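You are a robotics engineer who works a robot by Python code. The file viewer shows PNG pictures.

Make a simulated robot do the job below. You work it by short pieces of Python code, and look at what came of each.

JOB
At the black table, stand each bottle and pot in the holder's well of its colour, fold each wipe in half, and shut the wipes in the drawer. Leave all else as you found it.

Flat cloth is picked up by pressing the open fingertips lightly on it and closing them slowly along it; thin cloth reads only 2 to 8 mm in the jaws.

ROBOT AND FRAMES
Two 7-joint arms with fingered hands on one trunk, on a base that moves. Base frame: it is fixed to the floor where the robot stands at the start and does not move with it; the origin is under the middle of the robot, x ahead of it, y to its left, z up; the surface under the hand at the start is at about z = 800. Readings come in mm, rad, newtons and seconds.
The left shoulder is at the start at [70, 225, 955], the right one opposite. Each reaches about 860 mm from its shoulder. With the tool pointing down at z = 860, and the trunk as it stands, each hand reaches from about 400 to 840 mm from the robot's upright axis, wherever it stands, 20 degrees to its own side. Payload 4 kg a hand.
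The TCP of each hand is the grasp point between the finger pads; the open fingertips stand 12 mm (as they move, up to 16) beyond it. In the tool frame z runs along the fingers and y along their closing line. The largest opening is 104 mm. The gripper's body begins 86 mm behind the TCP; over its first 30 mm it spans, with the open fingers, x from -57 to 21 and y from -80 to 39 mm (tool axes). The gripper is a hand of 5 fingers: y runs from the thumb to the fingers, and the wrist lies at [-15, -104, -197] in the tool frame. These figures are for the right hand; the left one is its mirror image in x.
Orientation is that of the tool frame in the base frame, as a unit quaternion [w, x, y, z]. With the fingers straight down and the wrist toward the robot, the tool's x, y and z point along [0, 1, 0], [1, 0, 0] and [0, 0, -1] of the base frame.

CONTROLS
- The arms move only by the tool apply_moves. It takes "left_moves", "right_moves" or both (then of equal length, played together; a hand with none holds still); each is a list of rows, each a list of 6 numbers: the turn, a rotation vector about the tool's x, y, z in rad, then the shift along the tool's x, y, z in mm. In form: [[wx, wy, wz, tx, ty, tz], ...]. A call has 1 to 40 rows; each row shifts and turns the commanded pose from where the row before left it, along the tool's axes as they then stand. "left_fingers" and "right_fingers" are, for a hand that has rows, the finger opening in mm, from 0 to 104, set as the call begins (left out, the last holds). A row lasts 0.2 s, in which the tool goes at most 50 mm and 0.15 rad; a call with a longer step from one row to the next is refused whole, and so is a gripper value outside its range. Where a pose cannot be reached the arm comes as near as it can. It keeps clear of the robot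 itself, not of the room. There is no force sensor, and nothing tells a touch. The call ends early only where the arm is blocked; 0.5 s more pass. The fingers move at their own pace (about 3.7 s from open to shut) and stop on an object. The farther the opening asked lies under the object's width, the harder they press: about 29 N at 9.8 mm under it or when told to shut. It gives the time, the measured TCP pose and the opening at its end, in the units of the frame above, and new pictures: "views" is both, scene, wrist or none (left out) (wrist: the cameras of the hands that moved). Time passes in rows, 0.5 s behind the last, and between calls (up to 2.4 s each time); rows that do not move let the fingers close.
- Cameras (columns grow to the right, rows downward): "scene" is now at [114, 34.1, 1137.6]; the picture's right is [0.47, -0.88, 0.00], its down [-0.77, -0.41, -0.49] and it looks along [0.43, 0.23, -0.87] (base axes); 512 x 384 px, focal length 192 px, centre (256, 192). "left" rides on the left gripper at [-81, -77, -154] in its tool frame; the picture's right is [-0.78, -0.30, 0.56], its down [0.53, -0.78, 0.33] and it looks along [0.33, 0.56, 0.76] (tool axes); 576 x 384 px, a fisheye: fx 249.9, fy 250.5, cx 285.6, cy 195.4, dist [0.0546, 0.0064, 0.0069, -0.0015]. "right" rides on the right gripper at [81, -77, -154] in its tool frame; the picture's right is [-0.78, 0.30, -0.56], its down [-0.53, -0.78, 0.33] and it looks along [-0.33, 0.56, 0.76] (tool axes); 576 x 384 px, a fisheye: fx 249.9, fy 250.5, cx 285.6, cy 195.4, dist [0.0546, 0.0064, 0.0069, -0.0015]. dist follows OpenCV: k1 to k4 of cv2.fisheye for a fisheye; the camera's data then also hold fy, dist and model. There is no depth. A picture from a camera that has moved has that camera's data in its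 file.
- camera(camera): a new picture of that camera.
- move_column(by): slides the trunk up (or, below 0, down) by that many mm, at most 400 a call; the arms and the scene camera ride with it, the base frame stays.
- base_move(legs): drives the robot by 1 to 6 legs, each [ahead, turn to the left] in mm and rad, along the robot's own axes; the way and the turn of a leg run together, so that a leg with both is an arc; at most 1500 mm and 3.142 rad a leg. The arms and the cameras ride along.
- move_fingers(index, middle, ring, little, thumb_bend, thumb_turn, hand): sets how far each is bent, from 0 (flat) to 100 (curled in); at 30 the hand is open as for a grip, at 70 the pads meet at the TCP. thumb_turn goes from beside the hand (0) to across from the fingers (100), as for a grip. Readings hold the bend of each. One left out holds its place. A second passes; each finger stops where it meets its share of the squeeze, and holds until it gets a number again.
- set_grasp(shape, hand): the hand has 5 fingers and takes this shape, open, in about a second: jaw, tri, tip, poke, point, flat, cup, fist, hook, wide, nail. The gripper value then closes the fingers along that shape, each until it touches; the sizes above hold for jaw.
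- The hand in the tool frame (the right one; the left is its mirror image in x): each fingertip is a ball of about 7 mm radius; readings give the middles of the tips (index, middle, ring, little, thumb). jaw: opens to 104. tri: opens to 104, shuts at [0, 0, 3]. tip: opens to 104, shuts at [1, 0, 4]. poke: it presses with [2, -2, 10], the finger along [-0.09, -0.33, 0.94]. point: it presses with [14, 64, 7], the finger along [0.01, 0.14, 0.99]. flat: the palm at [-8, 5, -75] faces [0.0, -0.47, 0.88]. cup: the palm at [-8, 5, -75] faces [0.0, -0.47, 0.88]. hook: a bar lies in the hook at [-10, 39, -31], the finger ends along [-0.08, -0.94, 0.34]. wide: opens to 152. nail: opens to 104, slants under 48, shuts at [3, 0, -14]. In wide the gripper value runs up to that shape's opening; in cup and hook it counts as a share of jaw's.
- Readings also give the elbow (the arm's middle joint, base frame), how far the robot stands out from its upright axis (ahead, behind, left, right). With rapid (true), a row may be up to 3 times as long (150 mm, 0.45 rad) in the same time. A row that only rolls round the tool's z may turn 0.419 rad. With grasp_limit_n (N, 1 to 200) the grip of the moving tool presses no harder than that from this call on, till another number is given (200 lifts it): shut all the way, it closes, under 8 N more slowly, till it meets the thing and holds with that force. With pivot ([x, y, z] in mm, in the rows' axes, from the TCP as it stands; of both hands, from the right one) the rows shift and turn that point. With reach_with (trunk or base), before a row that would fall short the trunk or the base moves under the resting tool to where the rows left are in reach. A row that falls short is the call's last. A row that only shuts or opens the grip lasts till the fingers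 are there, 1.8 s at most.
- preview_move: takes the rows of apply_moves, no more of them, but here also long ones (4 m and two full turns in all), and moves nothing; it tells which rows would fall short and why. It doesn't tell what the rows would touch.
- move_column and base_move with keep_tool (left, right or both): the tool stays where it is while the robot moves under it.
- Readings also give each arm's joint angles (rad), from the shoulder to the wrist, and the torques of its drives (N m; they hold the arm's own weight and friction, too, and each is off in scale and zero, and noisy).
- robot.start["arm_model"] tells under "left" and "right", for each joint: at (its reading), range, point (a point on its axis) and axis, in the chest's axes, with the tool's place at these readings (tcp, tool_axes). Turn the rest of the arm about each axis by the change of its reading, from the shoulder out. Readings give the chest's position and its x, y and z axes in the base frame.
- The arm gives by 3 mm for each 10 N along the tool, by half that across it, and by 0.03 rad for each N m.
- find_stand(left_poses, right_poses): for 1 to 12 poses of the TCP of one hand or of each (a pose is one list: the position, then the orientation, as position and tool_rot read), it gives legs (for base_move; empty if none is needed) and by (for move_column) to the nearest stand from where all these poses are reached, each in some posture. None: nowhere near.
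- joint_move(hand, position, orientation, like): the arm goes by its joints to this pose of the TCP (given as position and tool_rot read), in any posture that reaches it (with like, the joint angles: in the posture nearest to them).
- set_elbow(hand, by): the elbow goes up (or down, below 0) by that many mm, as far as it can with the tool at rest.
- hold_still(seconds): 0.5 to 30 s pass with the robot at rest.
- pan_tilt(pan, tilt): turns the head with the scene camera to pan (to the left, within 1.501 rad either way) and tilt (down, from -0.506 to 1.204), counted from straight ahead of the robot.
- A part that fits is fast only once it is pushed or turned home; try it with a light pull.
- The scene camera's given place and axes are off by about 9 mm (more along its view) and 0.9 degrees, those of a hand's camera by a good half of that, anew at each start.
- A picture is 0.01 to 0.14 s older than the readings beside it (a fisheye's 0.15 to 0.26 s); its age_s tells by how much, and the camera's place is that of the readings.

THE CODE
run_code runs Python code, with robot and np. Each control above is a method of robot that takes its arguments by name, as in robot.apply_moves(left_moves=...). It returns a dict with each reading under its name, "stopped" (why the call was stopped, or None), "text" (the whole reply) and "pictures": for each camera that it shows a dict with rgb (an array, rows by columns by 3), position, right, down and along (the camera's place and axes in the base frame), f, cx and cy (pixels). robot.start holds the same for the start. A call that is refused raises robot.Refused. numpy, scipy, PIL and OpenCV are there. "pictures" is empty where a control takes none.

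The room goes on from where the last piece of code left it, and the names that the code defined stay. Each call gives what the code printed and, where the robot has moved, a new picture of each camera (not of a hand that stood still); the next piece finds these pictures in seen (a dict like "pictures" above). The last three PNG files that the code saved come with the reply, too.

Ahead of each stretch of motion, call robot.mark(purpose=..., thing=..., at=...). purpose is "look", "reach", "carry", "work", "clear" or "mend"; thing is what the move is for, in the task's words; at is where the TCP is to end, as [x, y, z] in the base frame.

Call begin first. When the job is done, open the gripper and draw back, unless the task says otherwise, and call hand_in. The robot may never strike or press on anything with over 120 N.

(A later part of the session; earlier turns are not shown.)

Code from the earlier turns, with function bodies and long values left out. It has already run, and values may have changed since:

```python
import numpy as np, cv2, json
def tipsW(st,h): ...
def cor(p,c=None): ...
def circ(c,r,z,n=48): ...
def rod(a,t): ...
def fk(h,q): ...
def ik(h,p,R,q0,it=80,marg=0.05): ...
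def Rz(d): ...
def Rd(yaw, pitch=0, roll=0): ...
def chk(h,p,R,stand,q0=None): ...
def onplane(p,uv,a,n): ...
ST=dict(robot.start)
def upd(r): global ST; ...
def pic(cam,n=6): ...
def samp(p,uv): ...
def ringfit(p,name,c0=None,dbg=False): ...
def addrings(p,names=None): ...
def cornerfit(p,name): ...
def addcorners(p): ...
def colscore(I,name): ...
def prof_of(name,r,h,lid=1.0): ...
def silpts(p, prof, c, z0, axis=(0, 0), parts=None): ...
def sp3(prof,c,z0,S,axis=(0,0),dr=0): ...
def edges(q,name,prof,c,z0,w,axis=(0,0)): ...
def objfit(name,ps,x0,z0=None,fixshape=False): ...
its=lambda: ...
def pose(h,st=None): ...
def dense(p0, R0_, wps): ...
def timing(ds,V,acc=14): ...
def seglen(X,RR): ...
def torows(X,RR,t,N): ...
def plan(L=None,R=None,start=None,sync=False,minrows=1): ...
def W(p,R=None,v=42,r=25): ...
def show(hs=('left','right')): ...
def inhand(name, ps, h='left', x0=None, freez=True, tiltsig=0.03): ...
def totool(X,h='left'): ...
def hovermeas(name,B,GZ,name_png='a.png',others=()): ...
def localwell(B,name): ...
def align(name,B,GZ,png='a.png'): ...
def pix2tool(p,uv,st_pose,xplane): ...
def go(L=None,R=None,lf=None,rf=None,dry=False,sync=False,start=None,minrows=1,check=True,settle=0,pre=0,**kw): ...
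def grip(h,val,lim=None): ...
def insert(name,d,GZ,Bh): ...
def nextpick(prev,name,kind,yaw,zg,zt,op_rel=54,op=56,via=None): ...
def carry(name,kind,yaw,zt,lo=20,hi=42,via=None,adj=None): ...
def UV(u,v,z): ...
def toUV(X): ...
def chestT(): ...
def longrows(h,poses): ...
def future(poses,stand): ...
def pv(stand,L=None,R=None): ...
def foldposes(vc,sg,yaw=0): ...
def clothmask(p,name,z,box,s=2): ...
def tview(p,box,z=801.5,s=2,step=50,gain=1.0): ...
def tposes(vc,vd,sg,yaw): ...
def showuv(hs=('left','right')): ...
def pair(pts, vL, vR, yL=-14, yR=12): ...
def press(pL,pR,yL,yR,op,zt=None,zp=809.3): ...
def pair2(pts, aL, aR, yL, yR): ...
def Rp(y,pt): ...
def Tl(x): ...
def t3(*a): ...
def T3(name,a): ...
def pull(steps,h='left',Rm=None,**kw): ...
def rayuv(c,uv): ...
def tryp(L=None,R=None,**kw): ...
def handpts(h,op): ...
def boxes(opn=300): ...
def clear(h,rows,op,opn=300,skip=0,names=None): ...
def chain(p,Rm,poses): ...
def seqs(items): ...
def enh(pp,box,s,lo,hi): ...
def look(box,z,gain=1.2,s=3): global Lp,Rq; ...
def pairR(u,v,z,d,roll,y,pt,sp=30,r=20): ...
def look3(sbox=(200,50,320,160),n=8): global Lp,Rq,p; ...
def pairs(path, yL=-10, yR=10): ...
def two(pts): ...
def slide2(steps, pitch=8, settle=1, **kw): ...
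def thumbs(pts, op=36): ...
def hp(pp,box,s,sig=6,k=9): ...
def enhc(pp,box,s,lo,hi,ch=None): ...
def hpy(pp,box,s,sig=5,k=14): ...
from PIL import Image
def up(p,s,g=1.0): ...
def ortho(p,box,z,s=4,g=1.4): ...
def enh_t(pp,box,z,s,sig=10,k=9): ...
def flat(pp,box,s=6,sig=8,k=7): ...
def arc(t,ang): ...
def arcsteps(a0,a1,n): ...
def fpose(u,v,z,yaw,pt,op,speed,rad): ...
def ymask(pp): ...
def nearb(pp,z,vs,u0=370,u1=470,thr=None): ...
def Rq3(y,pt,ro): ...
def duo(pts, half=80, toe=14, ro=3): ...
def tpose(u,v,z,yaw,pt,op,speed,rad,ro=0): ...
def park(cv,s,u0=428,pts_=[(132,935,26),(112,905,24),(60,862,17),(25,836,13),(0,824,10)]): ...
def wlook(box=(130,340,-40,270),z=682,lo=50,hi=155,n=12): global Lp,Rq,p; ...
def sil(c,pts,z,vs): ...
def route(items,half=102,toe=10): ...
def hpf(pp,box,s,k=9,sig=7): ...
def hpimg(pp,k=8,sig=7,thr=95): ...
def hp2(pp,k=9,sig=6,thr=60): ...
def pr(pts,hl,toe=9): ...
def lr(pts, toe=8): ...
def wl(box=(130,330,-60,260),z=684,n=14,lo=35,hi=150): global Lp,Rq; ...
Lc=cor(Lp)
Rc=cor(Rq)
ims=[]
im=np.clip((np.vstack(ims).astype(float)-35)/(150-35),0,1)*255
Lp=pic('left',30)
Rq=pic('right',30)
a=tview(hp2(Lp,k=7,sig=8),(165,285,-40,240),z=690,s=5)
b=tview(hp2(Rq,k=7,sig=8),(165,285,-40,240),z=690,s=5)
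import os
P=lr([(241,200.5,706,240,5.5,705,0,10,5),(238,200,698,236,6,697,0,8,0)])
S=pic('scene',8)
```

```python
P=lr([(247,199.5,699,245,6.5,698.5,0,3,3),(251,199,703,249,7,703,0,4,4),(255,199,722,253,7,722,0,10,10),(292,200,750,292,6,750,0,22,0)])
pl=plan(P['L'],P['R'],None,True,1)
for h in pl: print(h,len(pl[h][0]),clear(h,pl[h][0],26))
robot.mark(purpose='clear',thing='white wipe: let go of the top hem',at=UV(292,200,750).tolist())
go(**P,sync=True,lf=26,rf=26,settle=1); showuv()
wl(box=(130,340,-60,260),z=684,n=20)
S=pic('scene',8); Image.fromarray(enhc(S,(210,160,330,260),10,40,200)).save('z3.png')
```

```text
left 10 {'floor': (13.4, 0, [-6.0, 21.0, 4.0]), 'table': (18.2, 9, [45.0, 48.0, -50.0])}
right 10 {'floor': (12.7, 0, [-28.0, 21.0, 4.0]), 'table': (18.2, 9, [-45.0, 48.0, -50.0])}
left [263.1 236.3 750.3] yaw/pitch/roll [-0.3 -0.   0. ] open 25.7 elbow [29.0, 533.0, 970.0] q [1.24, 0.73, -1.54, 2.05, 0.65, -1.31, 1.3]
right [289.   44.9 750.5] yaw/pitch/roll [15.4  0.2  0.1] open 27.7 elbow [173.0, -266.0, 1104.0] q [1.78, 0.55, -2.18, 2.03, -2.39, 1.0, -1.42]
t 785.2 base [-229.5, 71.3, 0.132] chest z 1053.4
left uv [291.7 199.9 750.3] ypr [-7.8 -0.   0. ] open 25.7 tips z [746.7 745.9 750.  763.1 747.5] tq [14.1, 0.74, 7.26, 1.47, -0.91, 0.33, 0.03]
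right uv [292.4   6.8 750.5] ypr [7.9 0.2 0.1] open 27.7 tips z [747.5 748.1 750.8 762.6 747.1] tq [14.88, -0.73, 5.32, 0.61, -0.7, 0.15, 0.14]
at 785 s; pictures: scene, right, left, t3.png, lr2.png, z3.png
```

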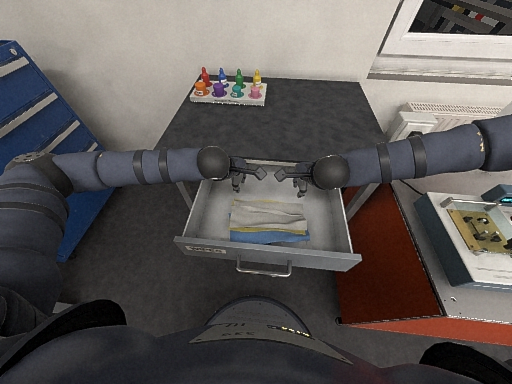

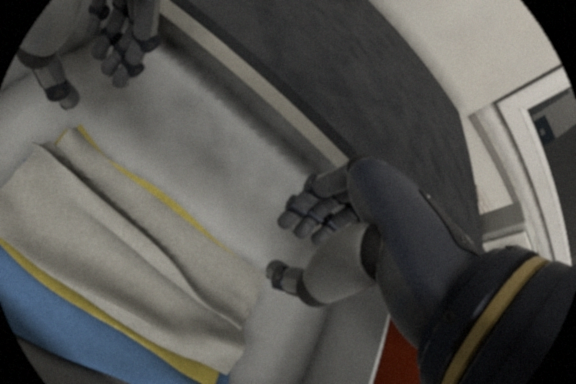

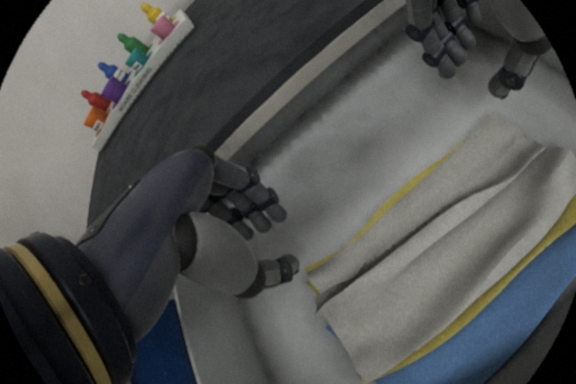

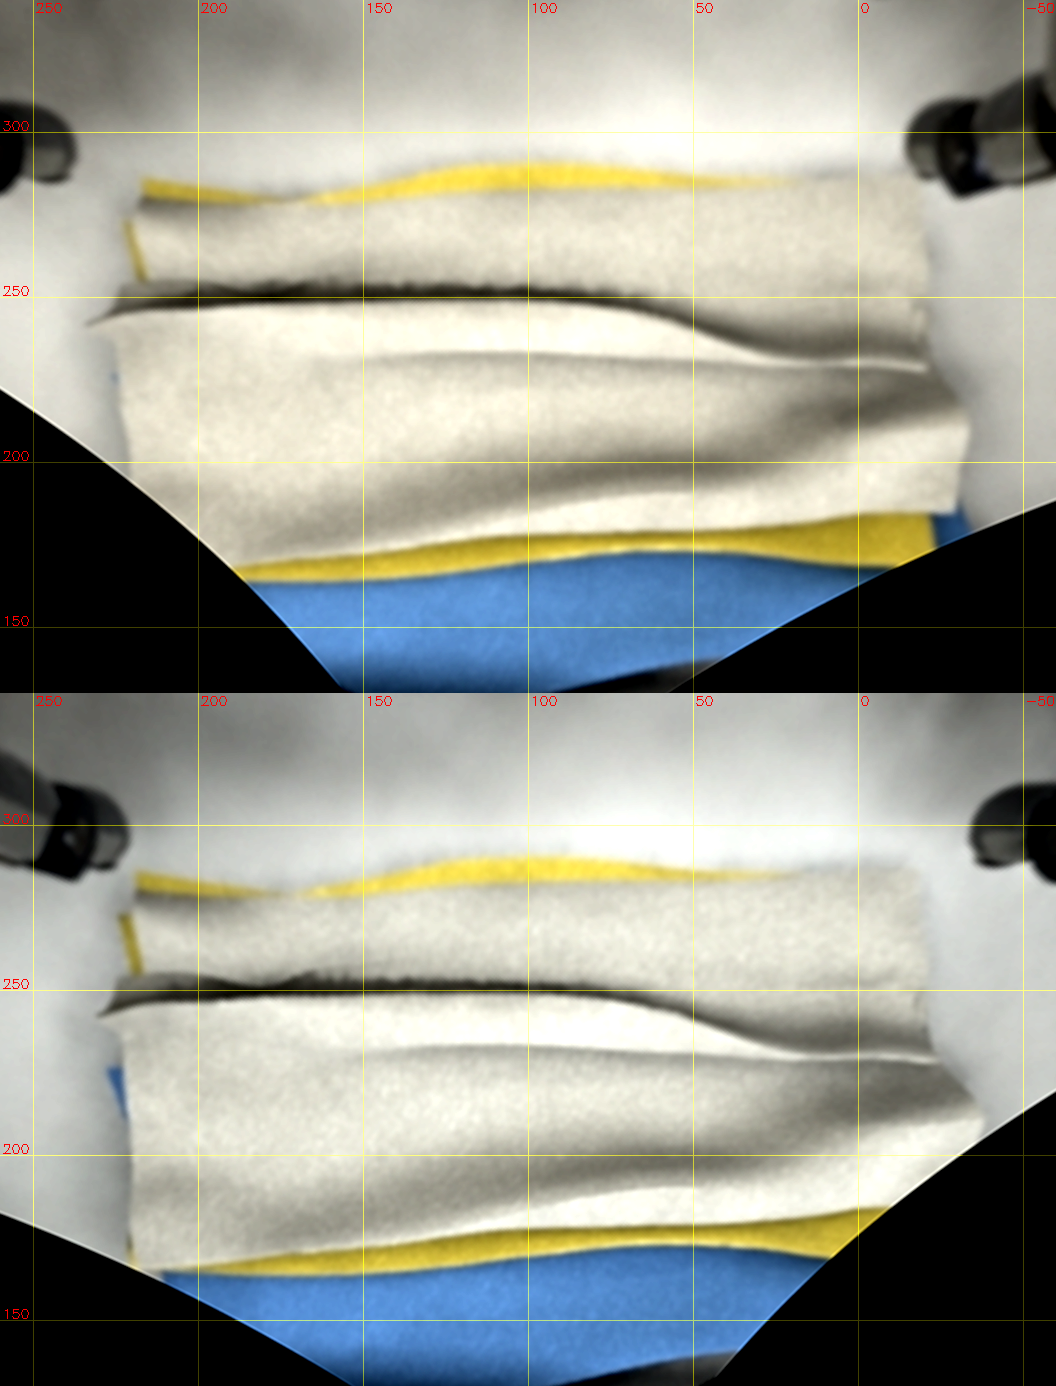

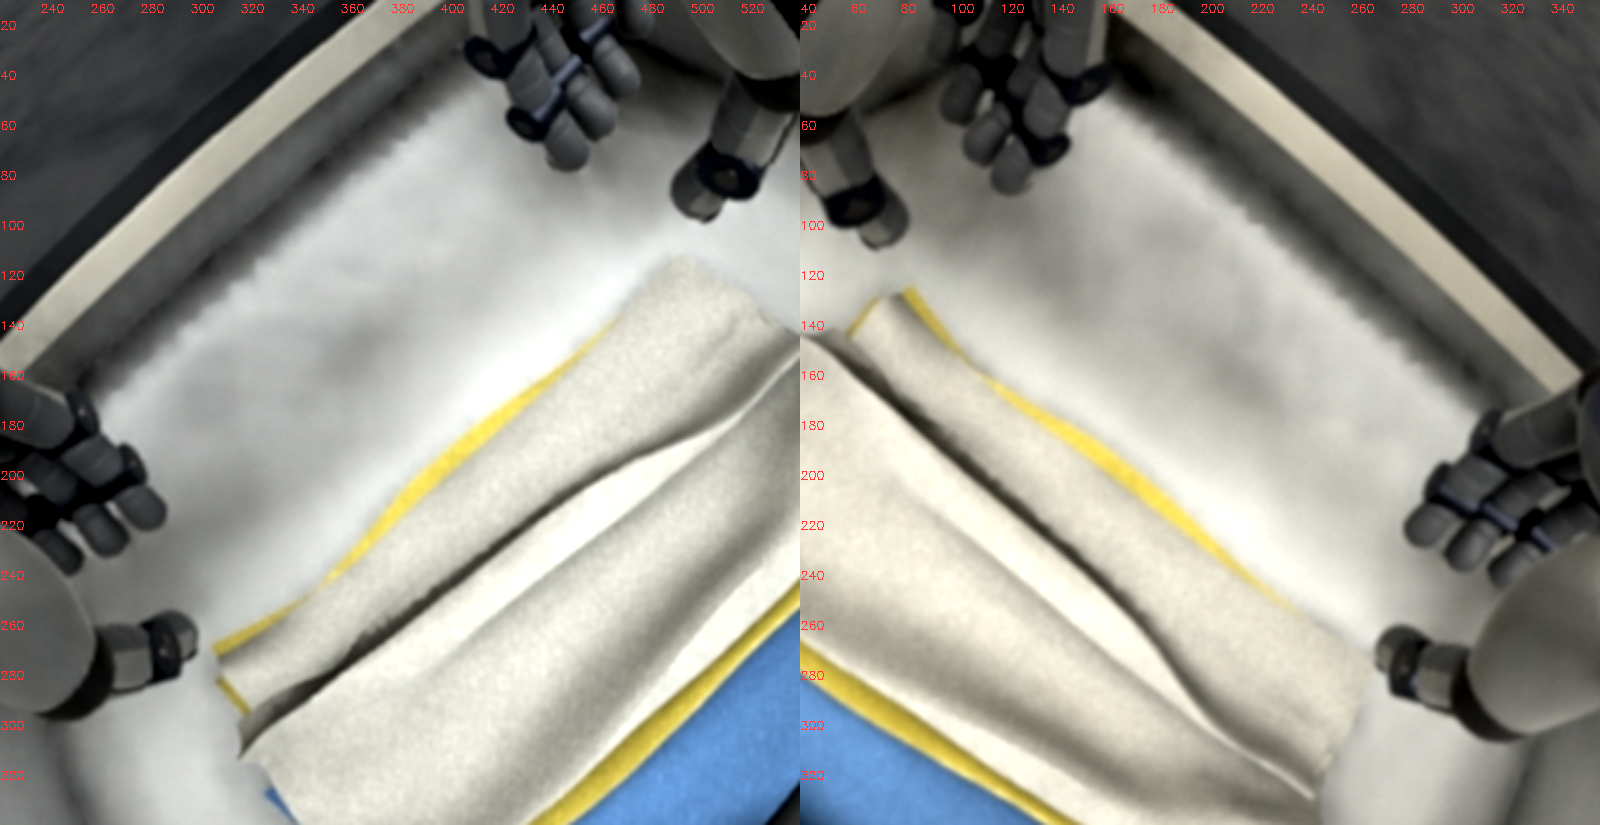

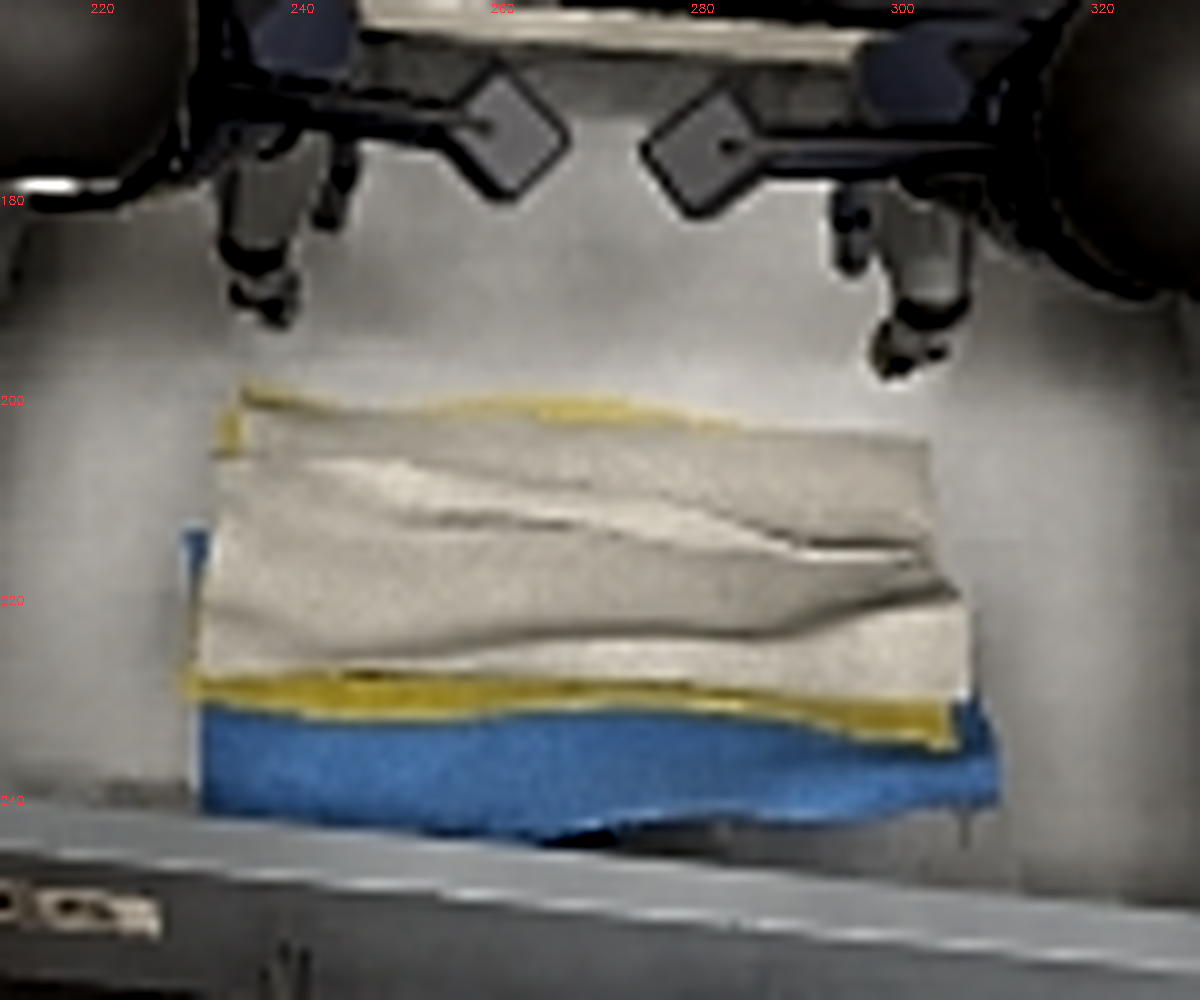

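```python
Lp=pic('left',30); Rq=pic('right',30)
a=enhc(Lp,(460,95,576,215),7,70,175); b=enhc(Rq,(160,255,276,375),7,70,175)
Image.fromarray(np.hstack([a,b])).save('z1.png')
a=enhc(Lp,(295,240,411,360),7,30,165); b=enhc(Rq,(5,110,121,230),7,30,165)
Image.fromarray(np.hstack([a,b])).save('z2.png')
a=tview(hp2(Lp,k=7,sig=8,thr=40),(175,295,-40,240),z=682,s=5); b=tview(hp2(Rq,k=7,sig=8,thr=40),(175,295,-40,240),z=682,s=5)
Image.fromarray(np.vstack([a,b]).astype(np.uint8)).save('t3.png')
```

```text
at 785 s; pictures: z1.png, z2.png, t3.png
```

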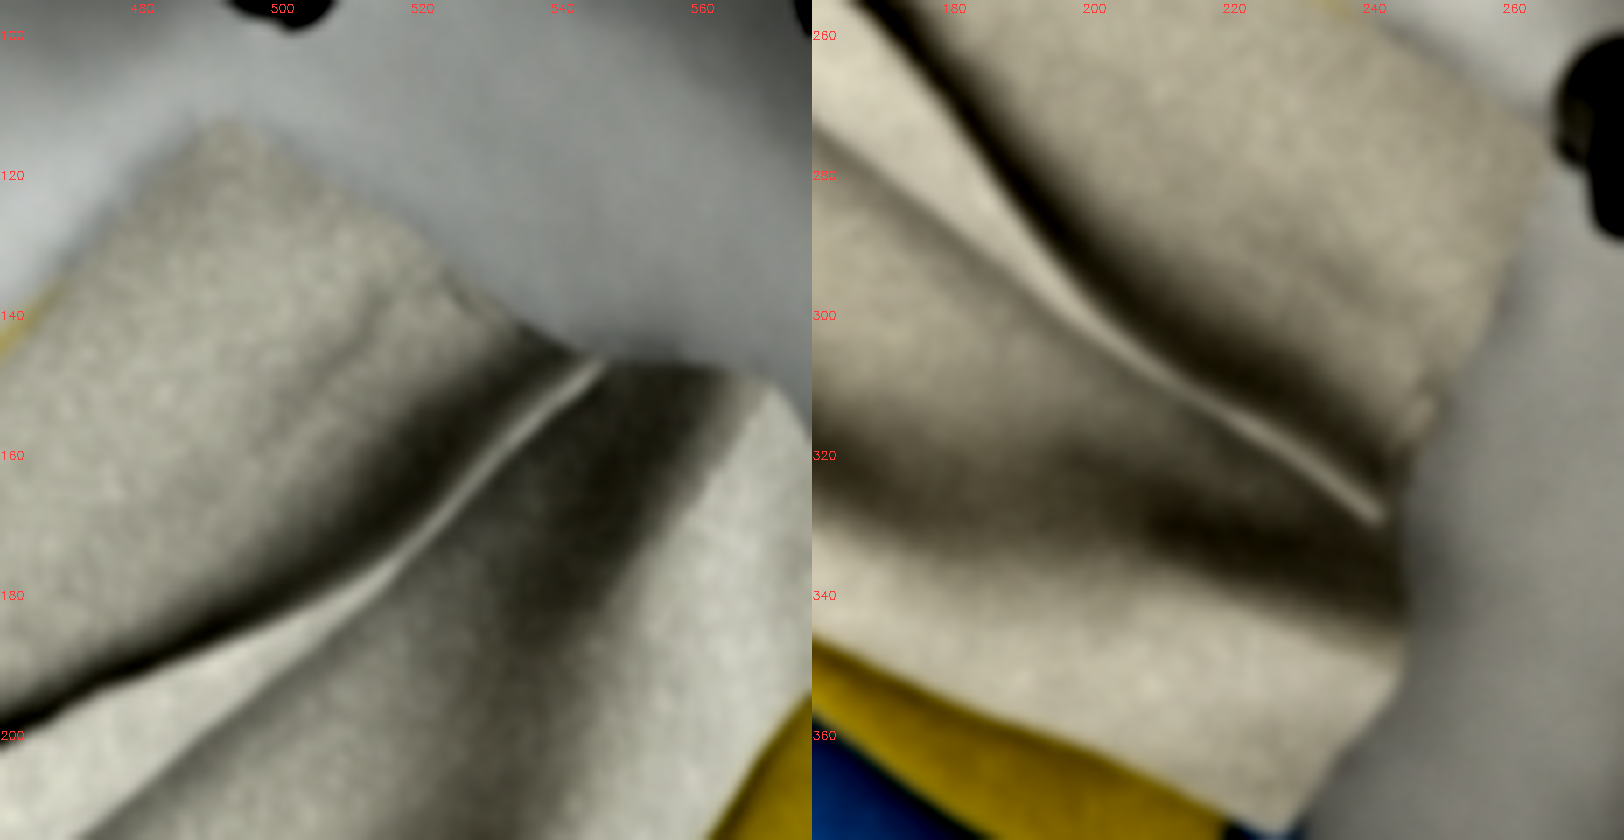

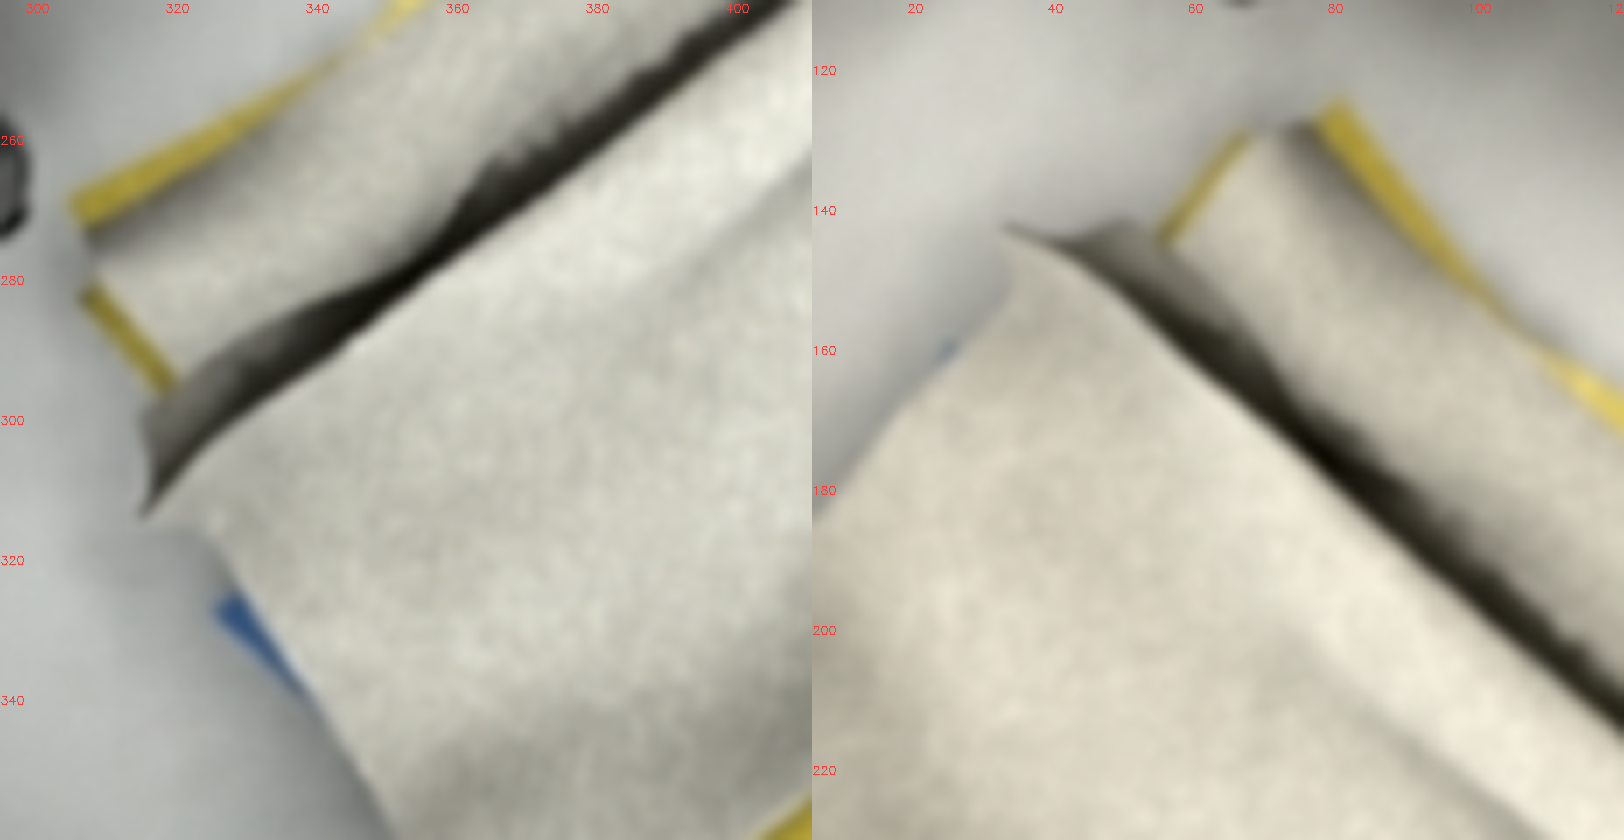

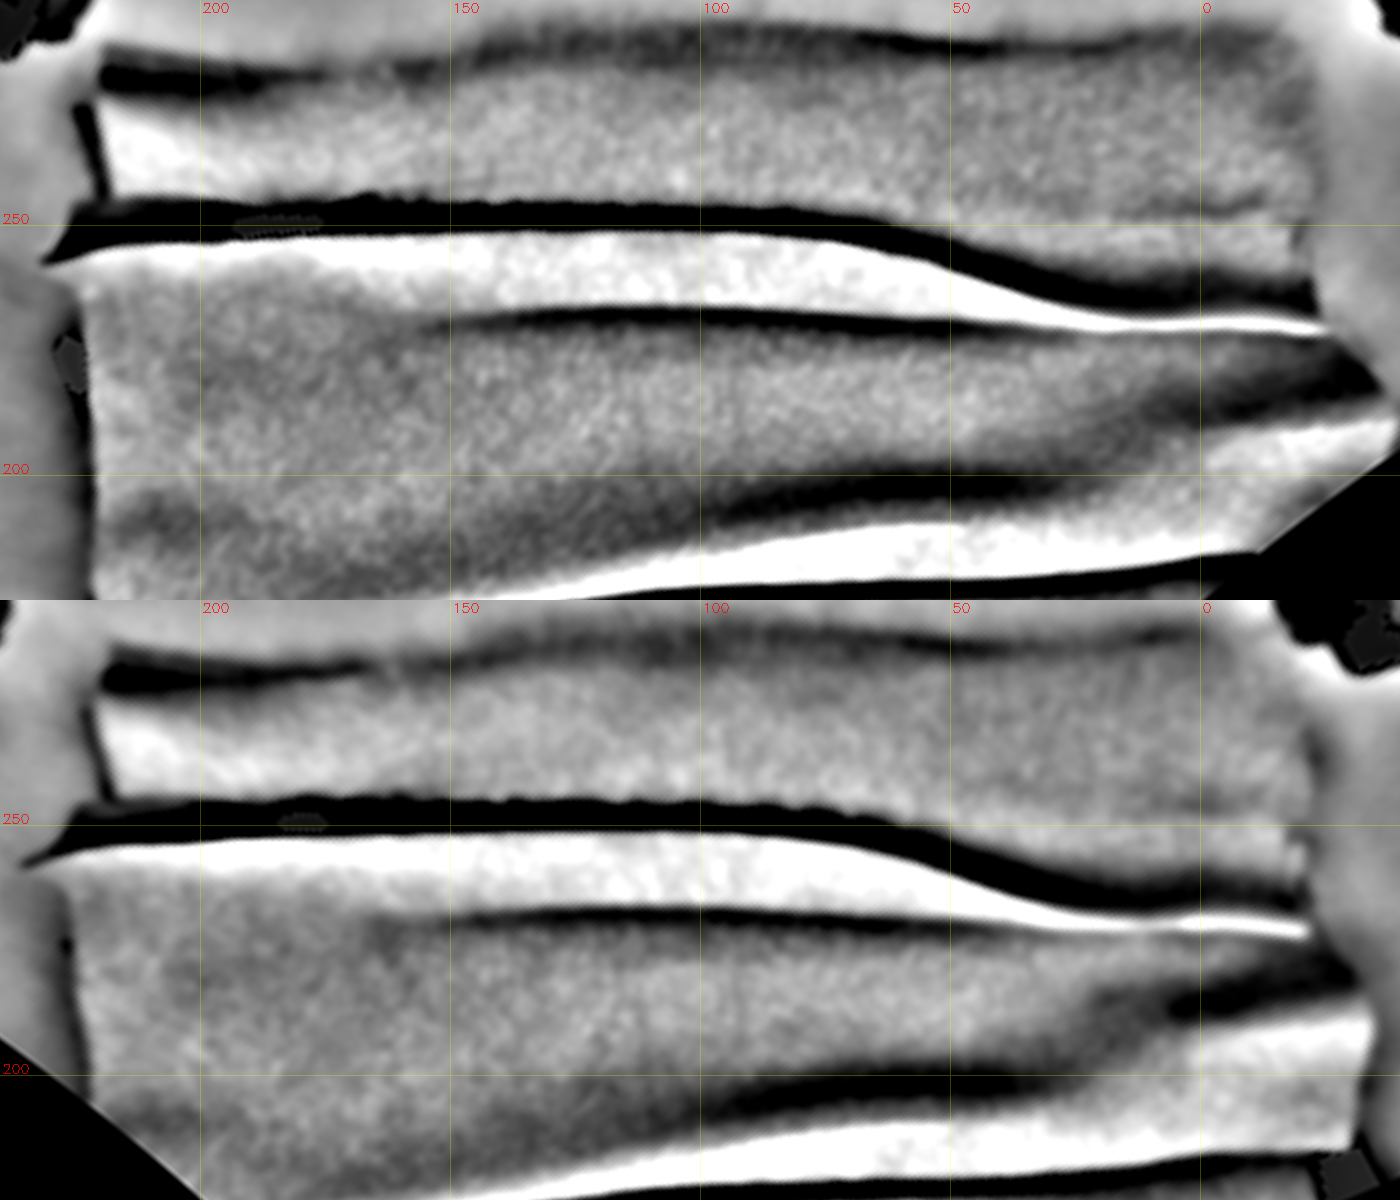

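```python
Lc=cor(Lp); Rc=cor(Rq)
T3('l ridge',[(Lc,(315,313.5)),(Rc,(33,142))])
T3('l corner',[(Lc,(315,299)),(Rc,(50,141.5))])
T3('l ridge foot',[(Lc,(325,317)),(Rc,(33.5,153))])
T3('l lower corner',[(Lc,(307,273)),(Rc,(76,127.5))])
T3('l lower bump',[(Lc,(308,279)),(Rc,(69,128))])
T3('r ridge',[(Lc,(545.5,147)),(Rc,(241,329.5))])
T3('r hump',[(Lc,(569,149)),(Rc,(244,349))])
T3('r lower corner',[(Lc,(492,112)),(Rc,(264,275))])
T3('r top corner',[(Lc,(519,135)),(Rc,(247,303))])
T3('yel corner',[(Lc,(304.5,269)),(Rc,(80.5,124))])
```

```text
l ridge [239.8 224.7 696.3] [[-0.2, -0.2], [-0.2, 0.2]]
l corner [255.5 227.4 675.5] [[0.1, 0.1], [0.1, -0.1]]
l ridge foot [234.5 222.  686.8] [[-0.5, -0.7], [-0.6, 0.7]]
l lower corner [284.5 224.  671.1] [[-0.1, -0.1], [-0.1, 0.1]]
l lower bump [275.2 221.3 682.4] [[-0.4, -0.4], [-0.4, 0.5]]
r ridge [227.  -17.  693.3] [[0.0, 0.0], [0.0, -0.0]]
r hump [211.9 -23.4 703.3] [[-0.7, -0.5], [-0.3, 0.7]]
r lower corner [284.3 -14.5 687.9] [[-0.1, -0.1], [-0.1, 0.2]]
r top corner [251.3 -11.9 689.2] [[-0.2, -0.2], [-0.1, 0.2]]
yel corner [291.1 225.7 668.2] [[-0.3, -0.3], [-0.3, 0.4]]
at 785 s; pictures: none, as the robot has not moved
```

```python
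# search earlier code cells for notes on tip depth
P=lr([(232,203.5,726,228,4,726,0.4,22,8),(225,203.5,709,222,4,709,0.4,10,0),(217,203.5,691,218.5,4,691,0.4,7,2),(216.5,203.5,686.6,218,4,686.6,0.4,5,0)],toe=6)
pl=plan(P['L'],P['R'],None,True,1)
for h in pl: print(h,len(pl[h][0]),clear(h,pl[h][0],32))
print(tryp(**P,sync=True))
robot.mark(purpose='mend',thing='white wipe: smooth the ridge along its top hem',at=UV(216.5,203.5,686.6).tolist())
go(**P,sync=True,lf=32,rf=32,settle=1); showuv()
for h in ('left','right'): print(h,np.array([toUV(x) for x in tipsW(ST,h)]).round(1).tolist())
print(ST['left_bend'],ST['right_bend'])
wl(box=(130,320,-60,260),z=682,n=16)
```

```text
left 10 {'floor': (1.8, 9, [-6.0, 24.0, 4.0]), 'table': (26.8, 0, [45.0, 48.0, -50.0])}
right 10 {'floor': (1.8, 9, [6.0, 24.0, 4.0]), 'table': (26.8, 0, [-45.0, 48.0, -50.0])}
(10, 'every row is in reach')
left [188.  229.5 688.9] yaw/pitch/roll [ 1.5  0.2 -0.1] open 32.8 elbow [4.0, 539.0, 932.0] q [1.08, 0.76, -1.66, 2.21, 0.37, -1.36, 1.5]
right [215.9  32.1 688.9] yaw/pitch/roll [13.5  0.7 -0. ] open 33.8 elbow [179.0, -260.0, 1055.0] q [1.62, 0.52, -2.26, 2.18, -2.68, 1.18, -1.15]
t 787.9 base [-229.5, 71.3, 0.13] chest z 1053.8
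left uv [216.3 203.  688.9] ypr [-6.   0.2 -0.1] open 32.8 tips z [684.7 684.6 689.1 700.5 685.6] tq [9.89, 2.12, 4.25, 1.92, -0.24, 0.03, -0.04]
right uv [218.2   3.6 688.9] ypr [ 6.   0.7 -0. ] open 33.8 tips z [685.7 686.2 689.2 700.9 685.7] tq [11.85, -1.02, 3.02, 1.95, -0.01, -0.05, 0.13]
left [[238.9, 194.2, 684.7], [240.5, 211.9, 684.6], [241.3, 228.4, 689.1], [245.1, 242.1, 700.5], [193.4, 205.3, 685.6]]
right [[240.5, 12.2, 685.7], [241.1, -4.7, 686.2], [244.4, -21.4, 689.2], [247.8, -37.2, 700.9], [194.7, 1.2, 685.7]]
[58.0, 58.0, 58.0, 58.0, 58.0, 100.0] [58.0, 59.0, 58.0, 58.0, 57.0, 100.0]
at 788 s; pictures: scene, right, left, t3.png, lr2.png
```

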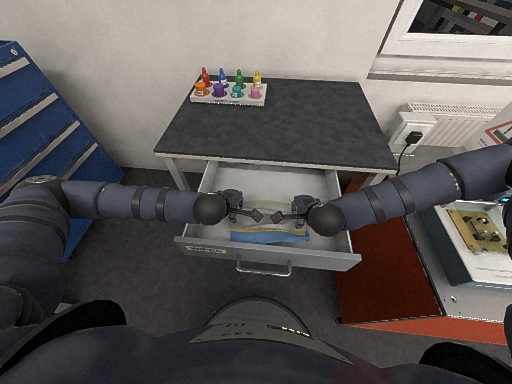

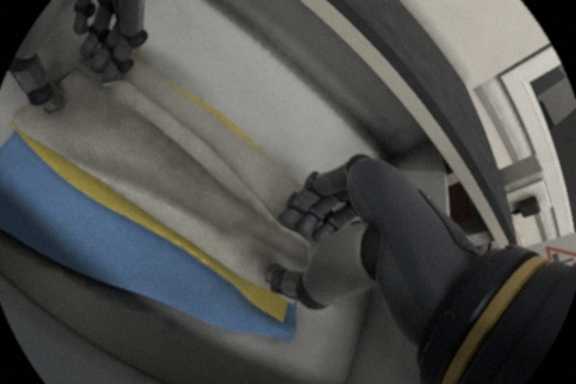

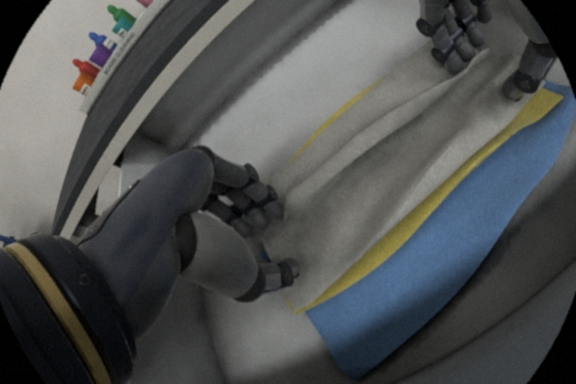

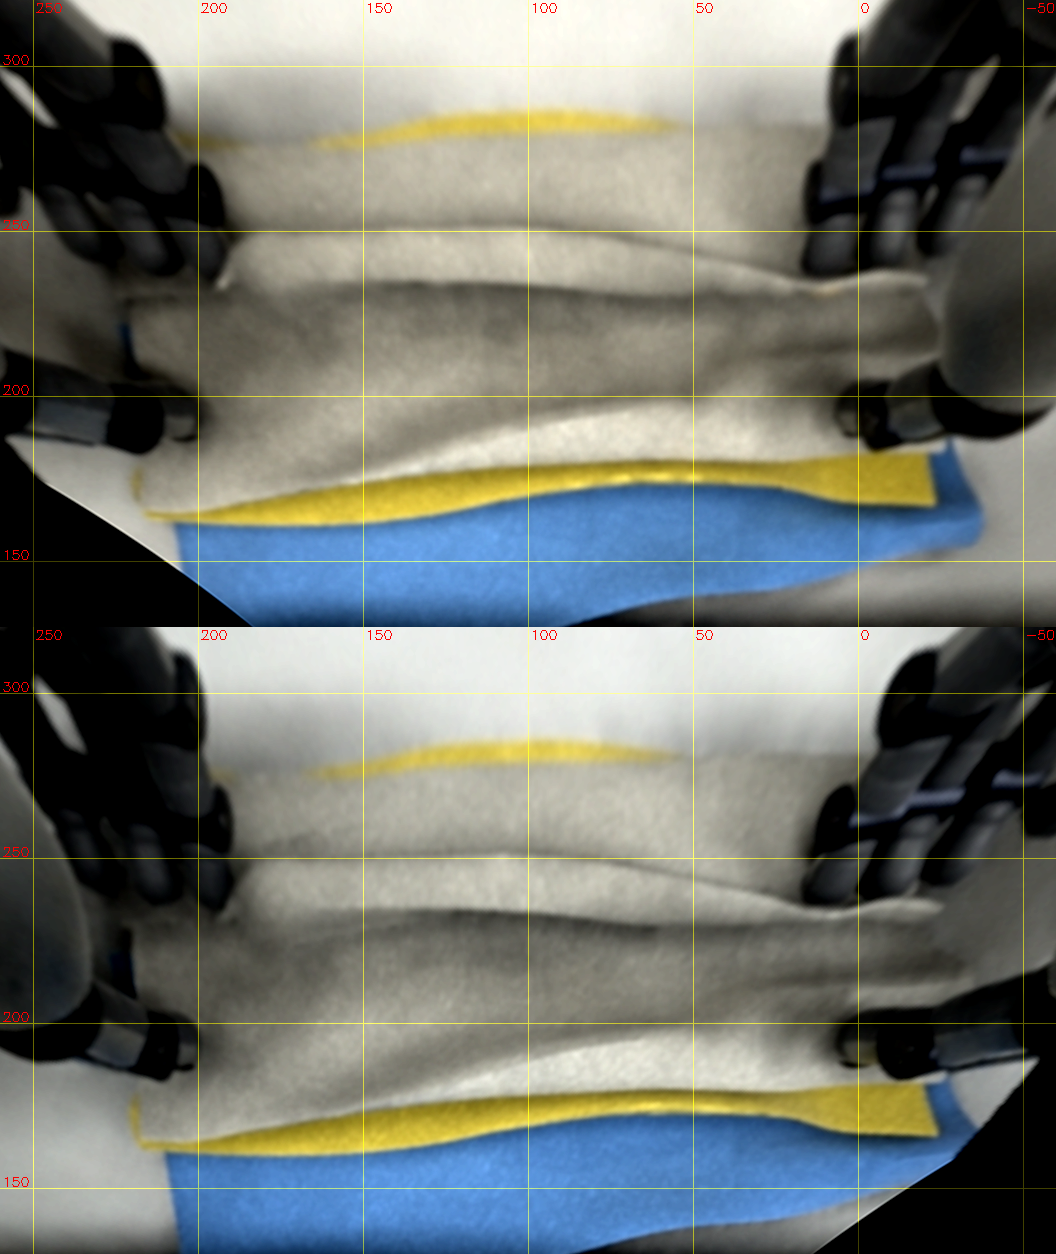

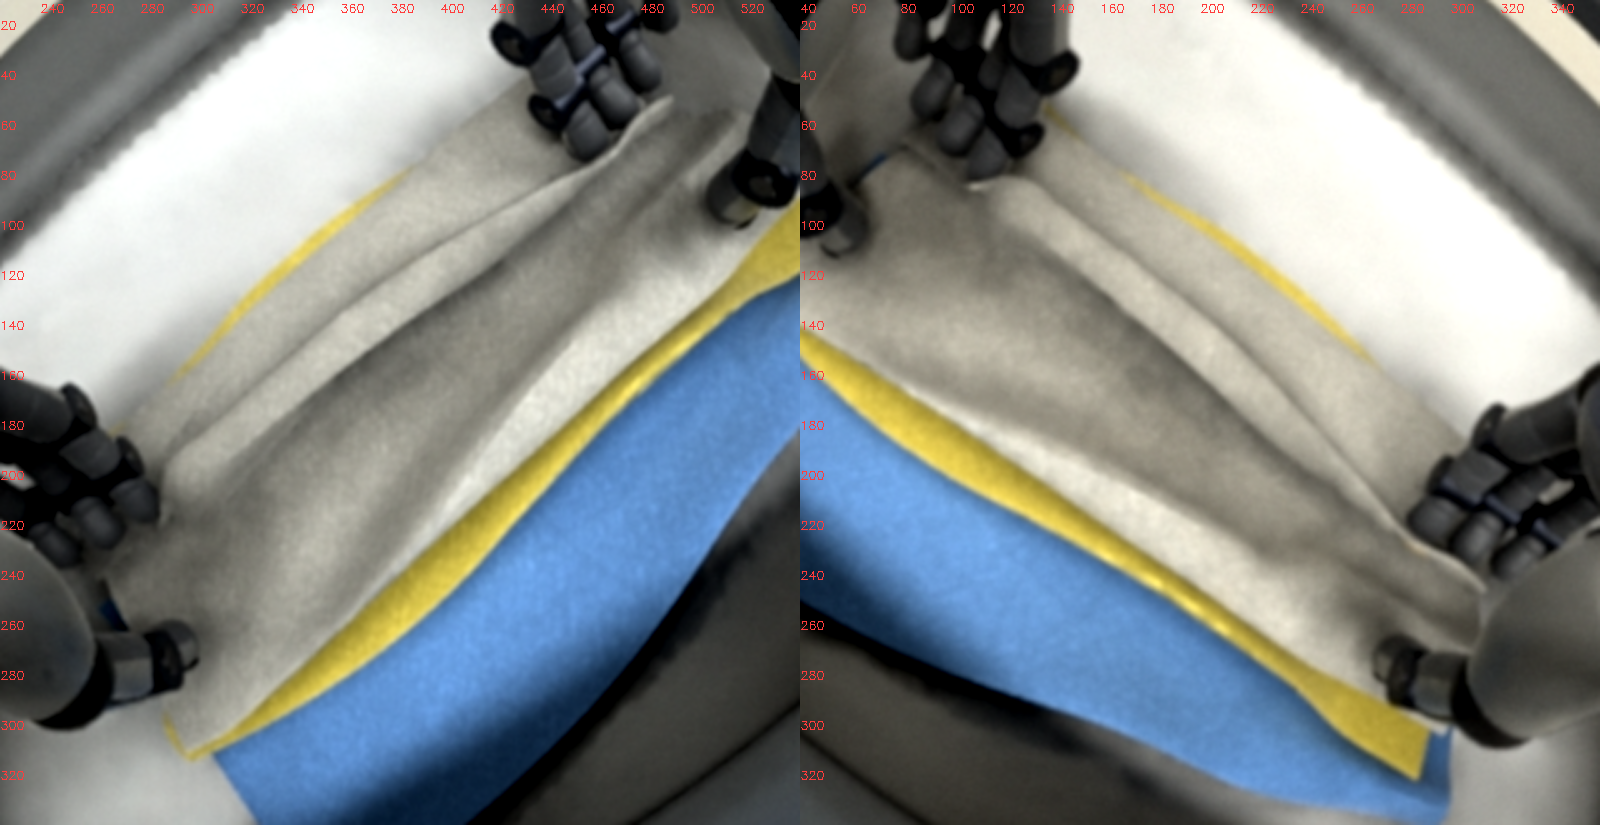

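```python
robot.mark(purpose='mend',thing='white wipe: draw the right top corner out',at=UV(218,4,687).tolist())
r=upd(robot.move_fingers(index=42,middle=42,ring=42,little=42,hand='right')); showuv()
for h in ('left','right'): print(h,np.array([toUV(x) for x in tipsW(ST,h)]).round(1).tolist())
print(ST['left_bend'],ST['right_bend'])
wl(box=(130,320,-60,260),z=682,n=16)
```

```text
left uv [216.4 203.2 688.8] ypr [-6.   0.2 -0.1] open 33.7 tips z [685.9 684.5 689.  700.4 686.1] tq [10.71, 1.21, 4.55, 2.42, -0.17, -0.13, -0.11]
right uv [217.3   4.  689. ] ypr [ 6.1  0.7 -0. ] open 52.6 tips z [685.  686.1 689.2 700.4 685.8] tq [12.64, 0.21, 3.16, 1.29, -0.17, 0.16, 0.12]
left [[238.6, 195.1, 685.9], [240.6, 212.1, 684.5], [241.3, 228.6, 689.0], [245.1, 242.3, 700.4], [193.4, 205.5, 686.1]]
right [[259.4, 13.6, 685.0], [259.7, -3.1, 686.1], [263.7, -18.4, 689.2], [263.3, -33.2, 700.4], [193.8, 1.4, 685.8]]
[58.0, 58.0, 58.0, 58.0, 57.0, 100.0] [42.0, 44.0, 42.0, 45.0, 54.0, 100.0]
at 789 s; pictures: scene, right, t3.png, lr2.png
```

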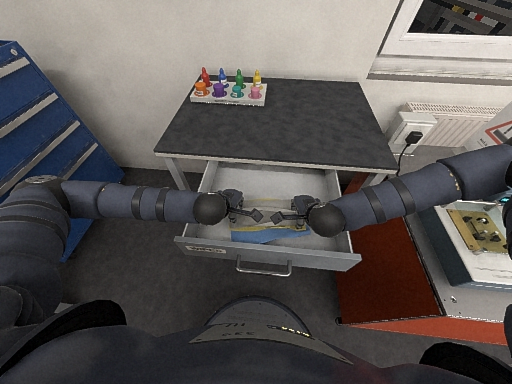

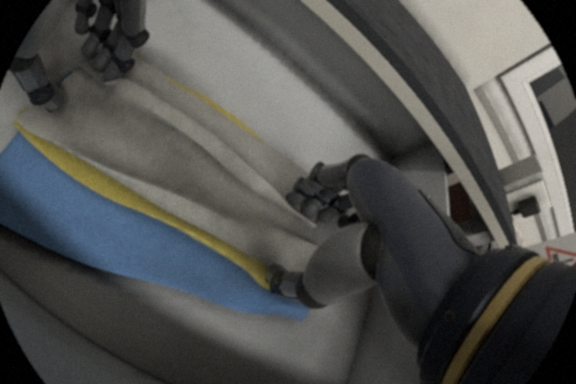

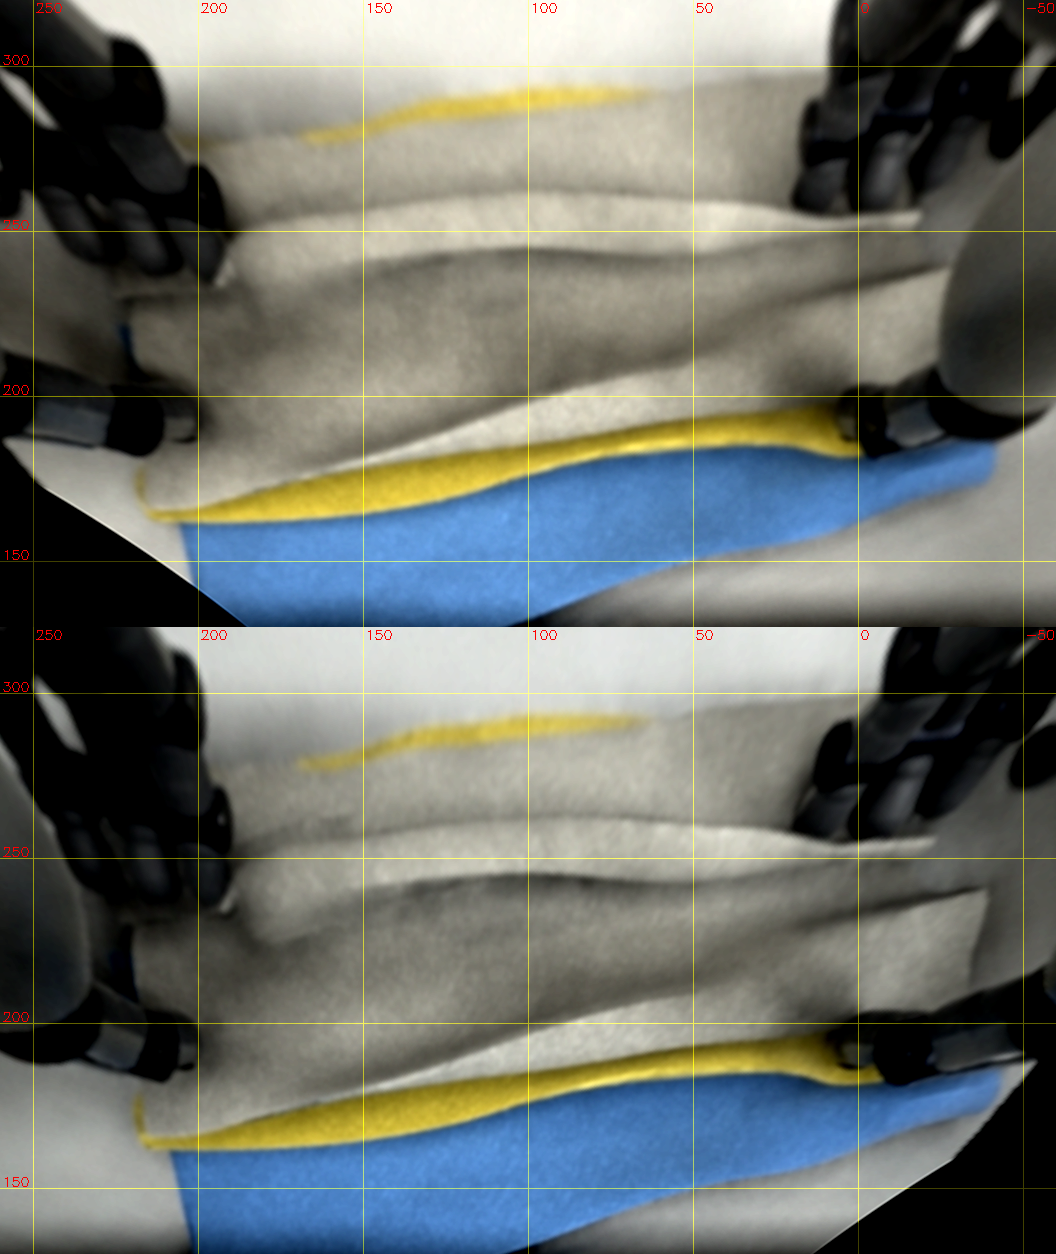

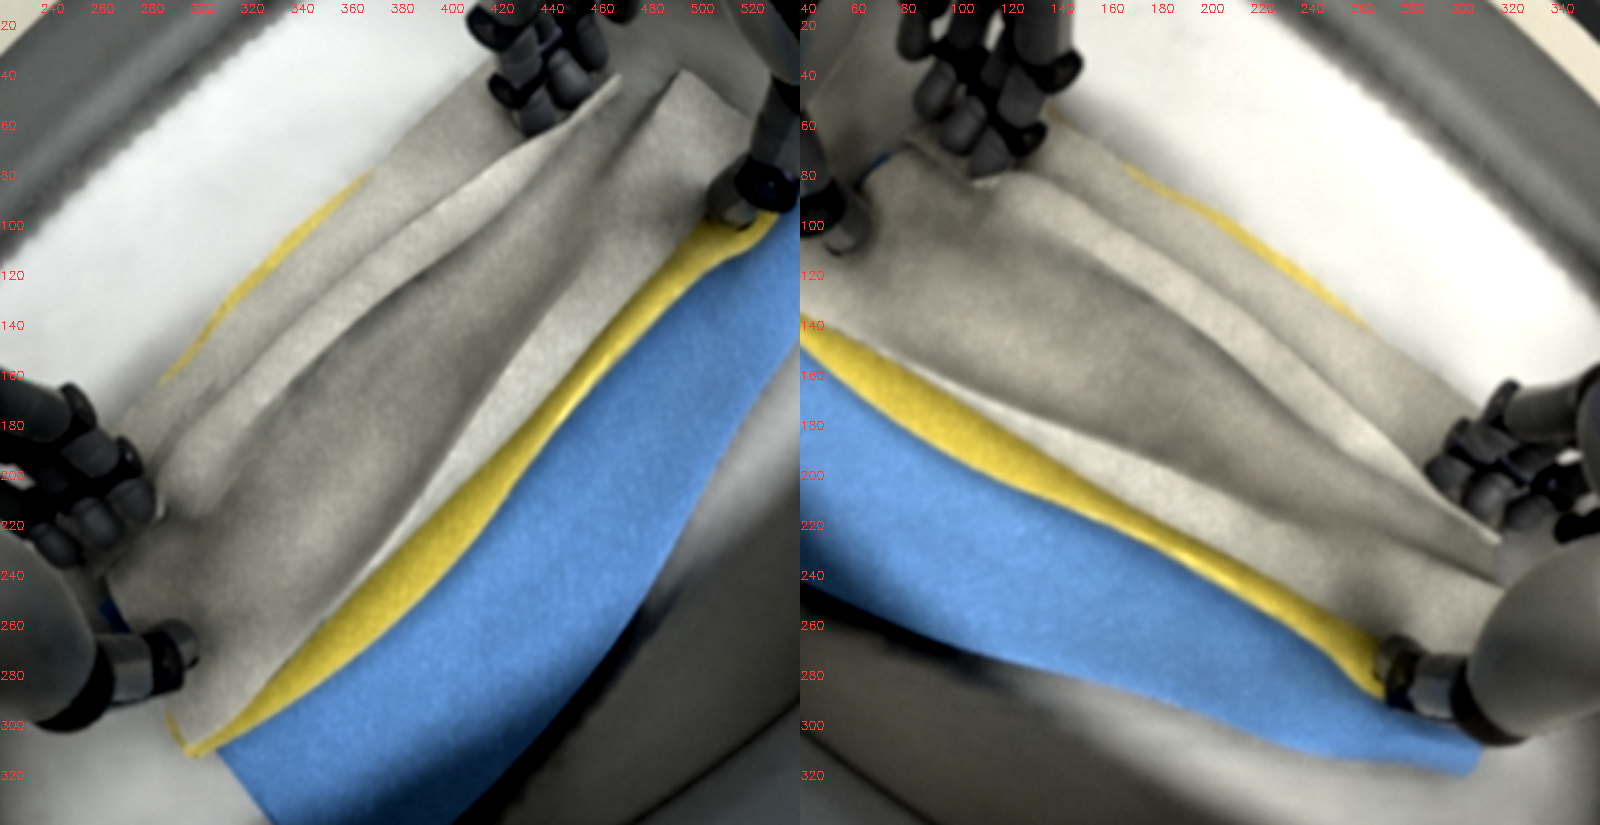

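```python
robot.mark(purpose='mend',thing='white wipe: draw the left top corner out',at=UV(216.5,203.5,687).tolist())
r=upd(robot.move_fingers(index=49,middle=49,ring=49,little=49,hand='left')); showuv()
for h in ('left','right'): print(h,np.array([toUV(x) for x in tipsW(ST,h)]).round(1).tolist())
print(ST['left_bend'],ST['right_bend'])
wl(box=(130,320,-60,260),z=682,n=16)
```

```text
left uv [215.9 203.  688.3] ypr [-6.   0.2 -0.1] open 34.9 tips z [684.4 684.9 688.  700.5 685.8] tq [10.9, 1.88, 5.16, 2.08, -0.71, 0.03, 0.01]
right uv [217.4   3.9 688.9] ypr [ 6.1  0.7 -0. ] open 52.7 tips z [684.9 686.  689.1 702.3 685.7] tq [12.3, -0.08, 3.24, 1.32, -0.09, 0.09, 0.16]
left [[249.3, 193.4, 684.4], [250.1, 210.0, 684.9], [253.1, 227.5, 688.0], [257.4, 242.2, 700.5], [200.7, 205.1, 685.8]]
right [[259.5, 13.5, 684.9], [259.8, -3.2, 686.0], [263.8, -18.5, 689.1], [265.5, -33.0, 702.3], [193.8, 1.3, 685.7]]
[49.0, 50.0, 49.0, 49.0, 62.0, 100.0] [42.0, 44.0, 42.0, 43.0, 54.0, 100.0]
at 790 s; pictures: scene, t3.png, lr2.png
```

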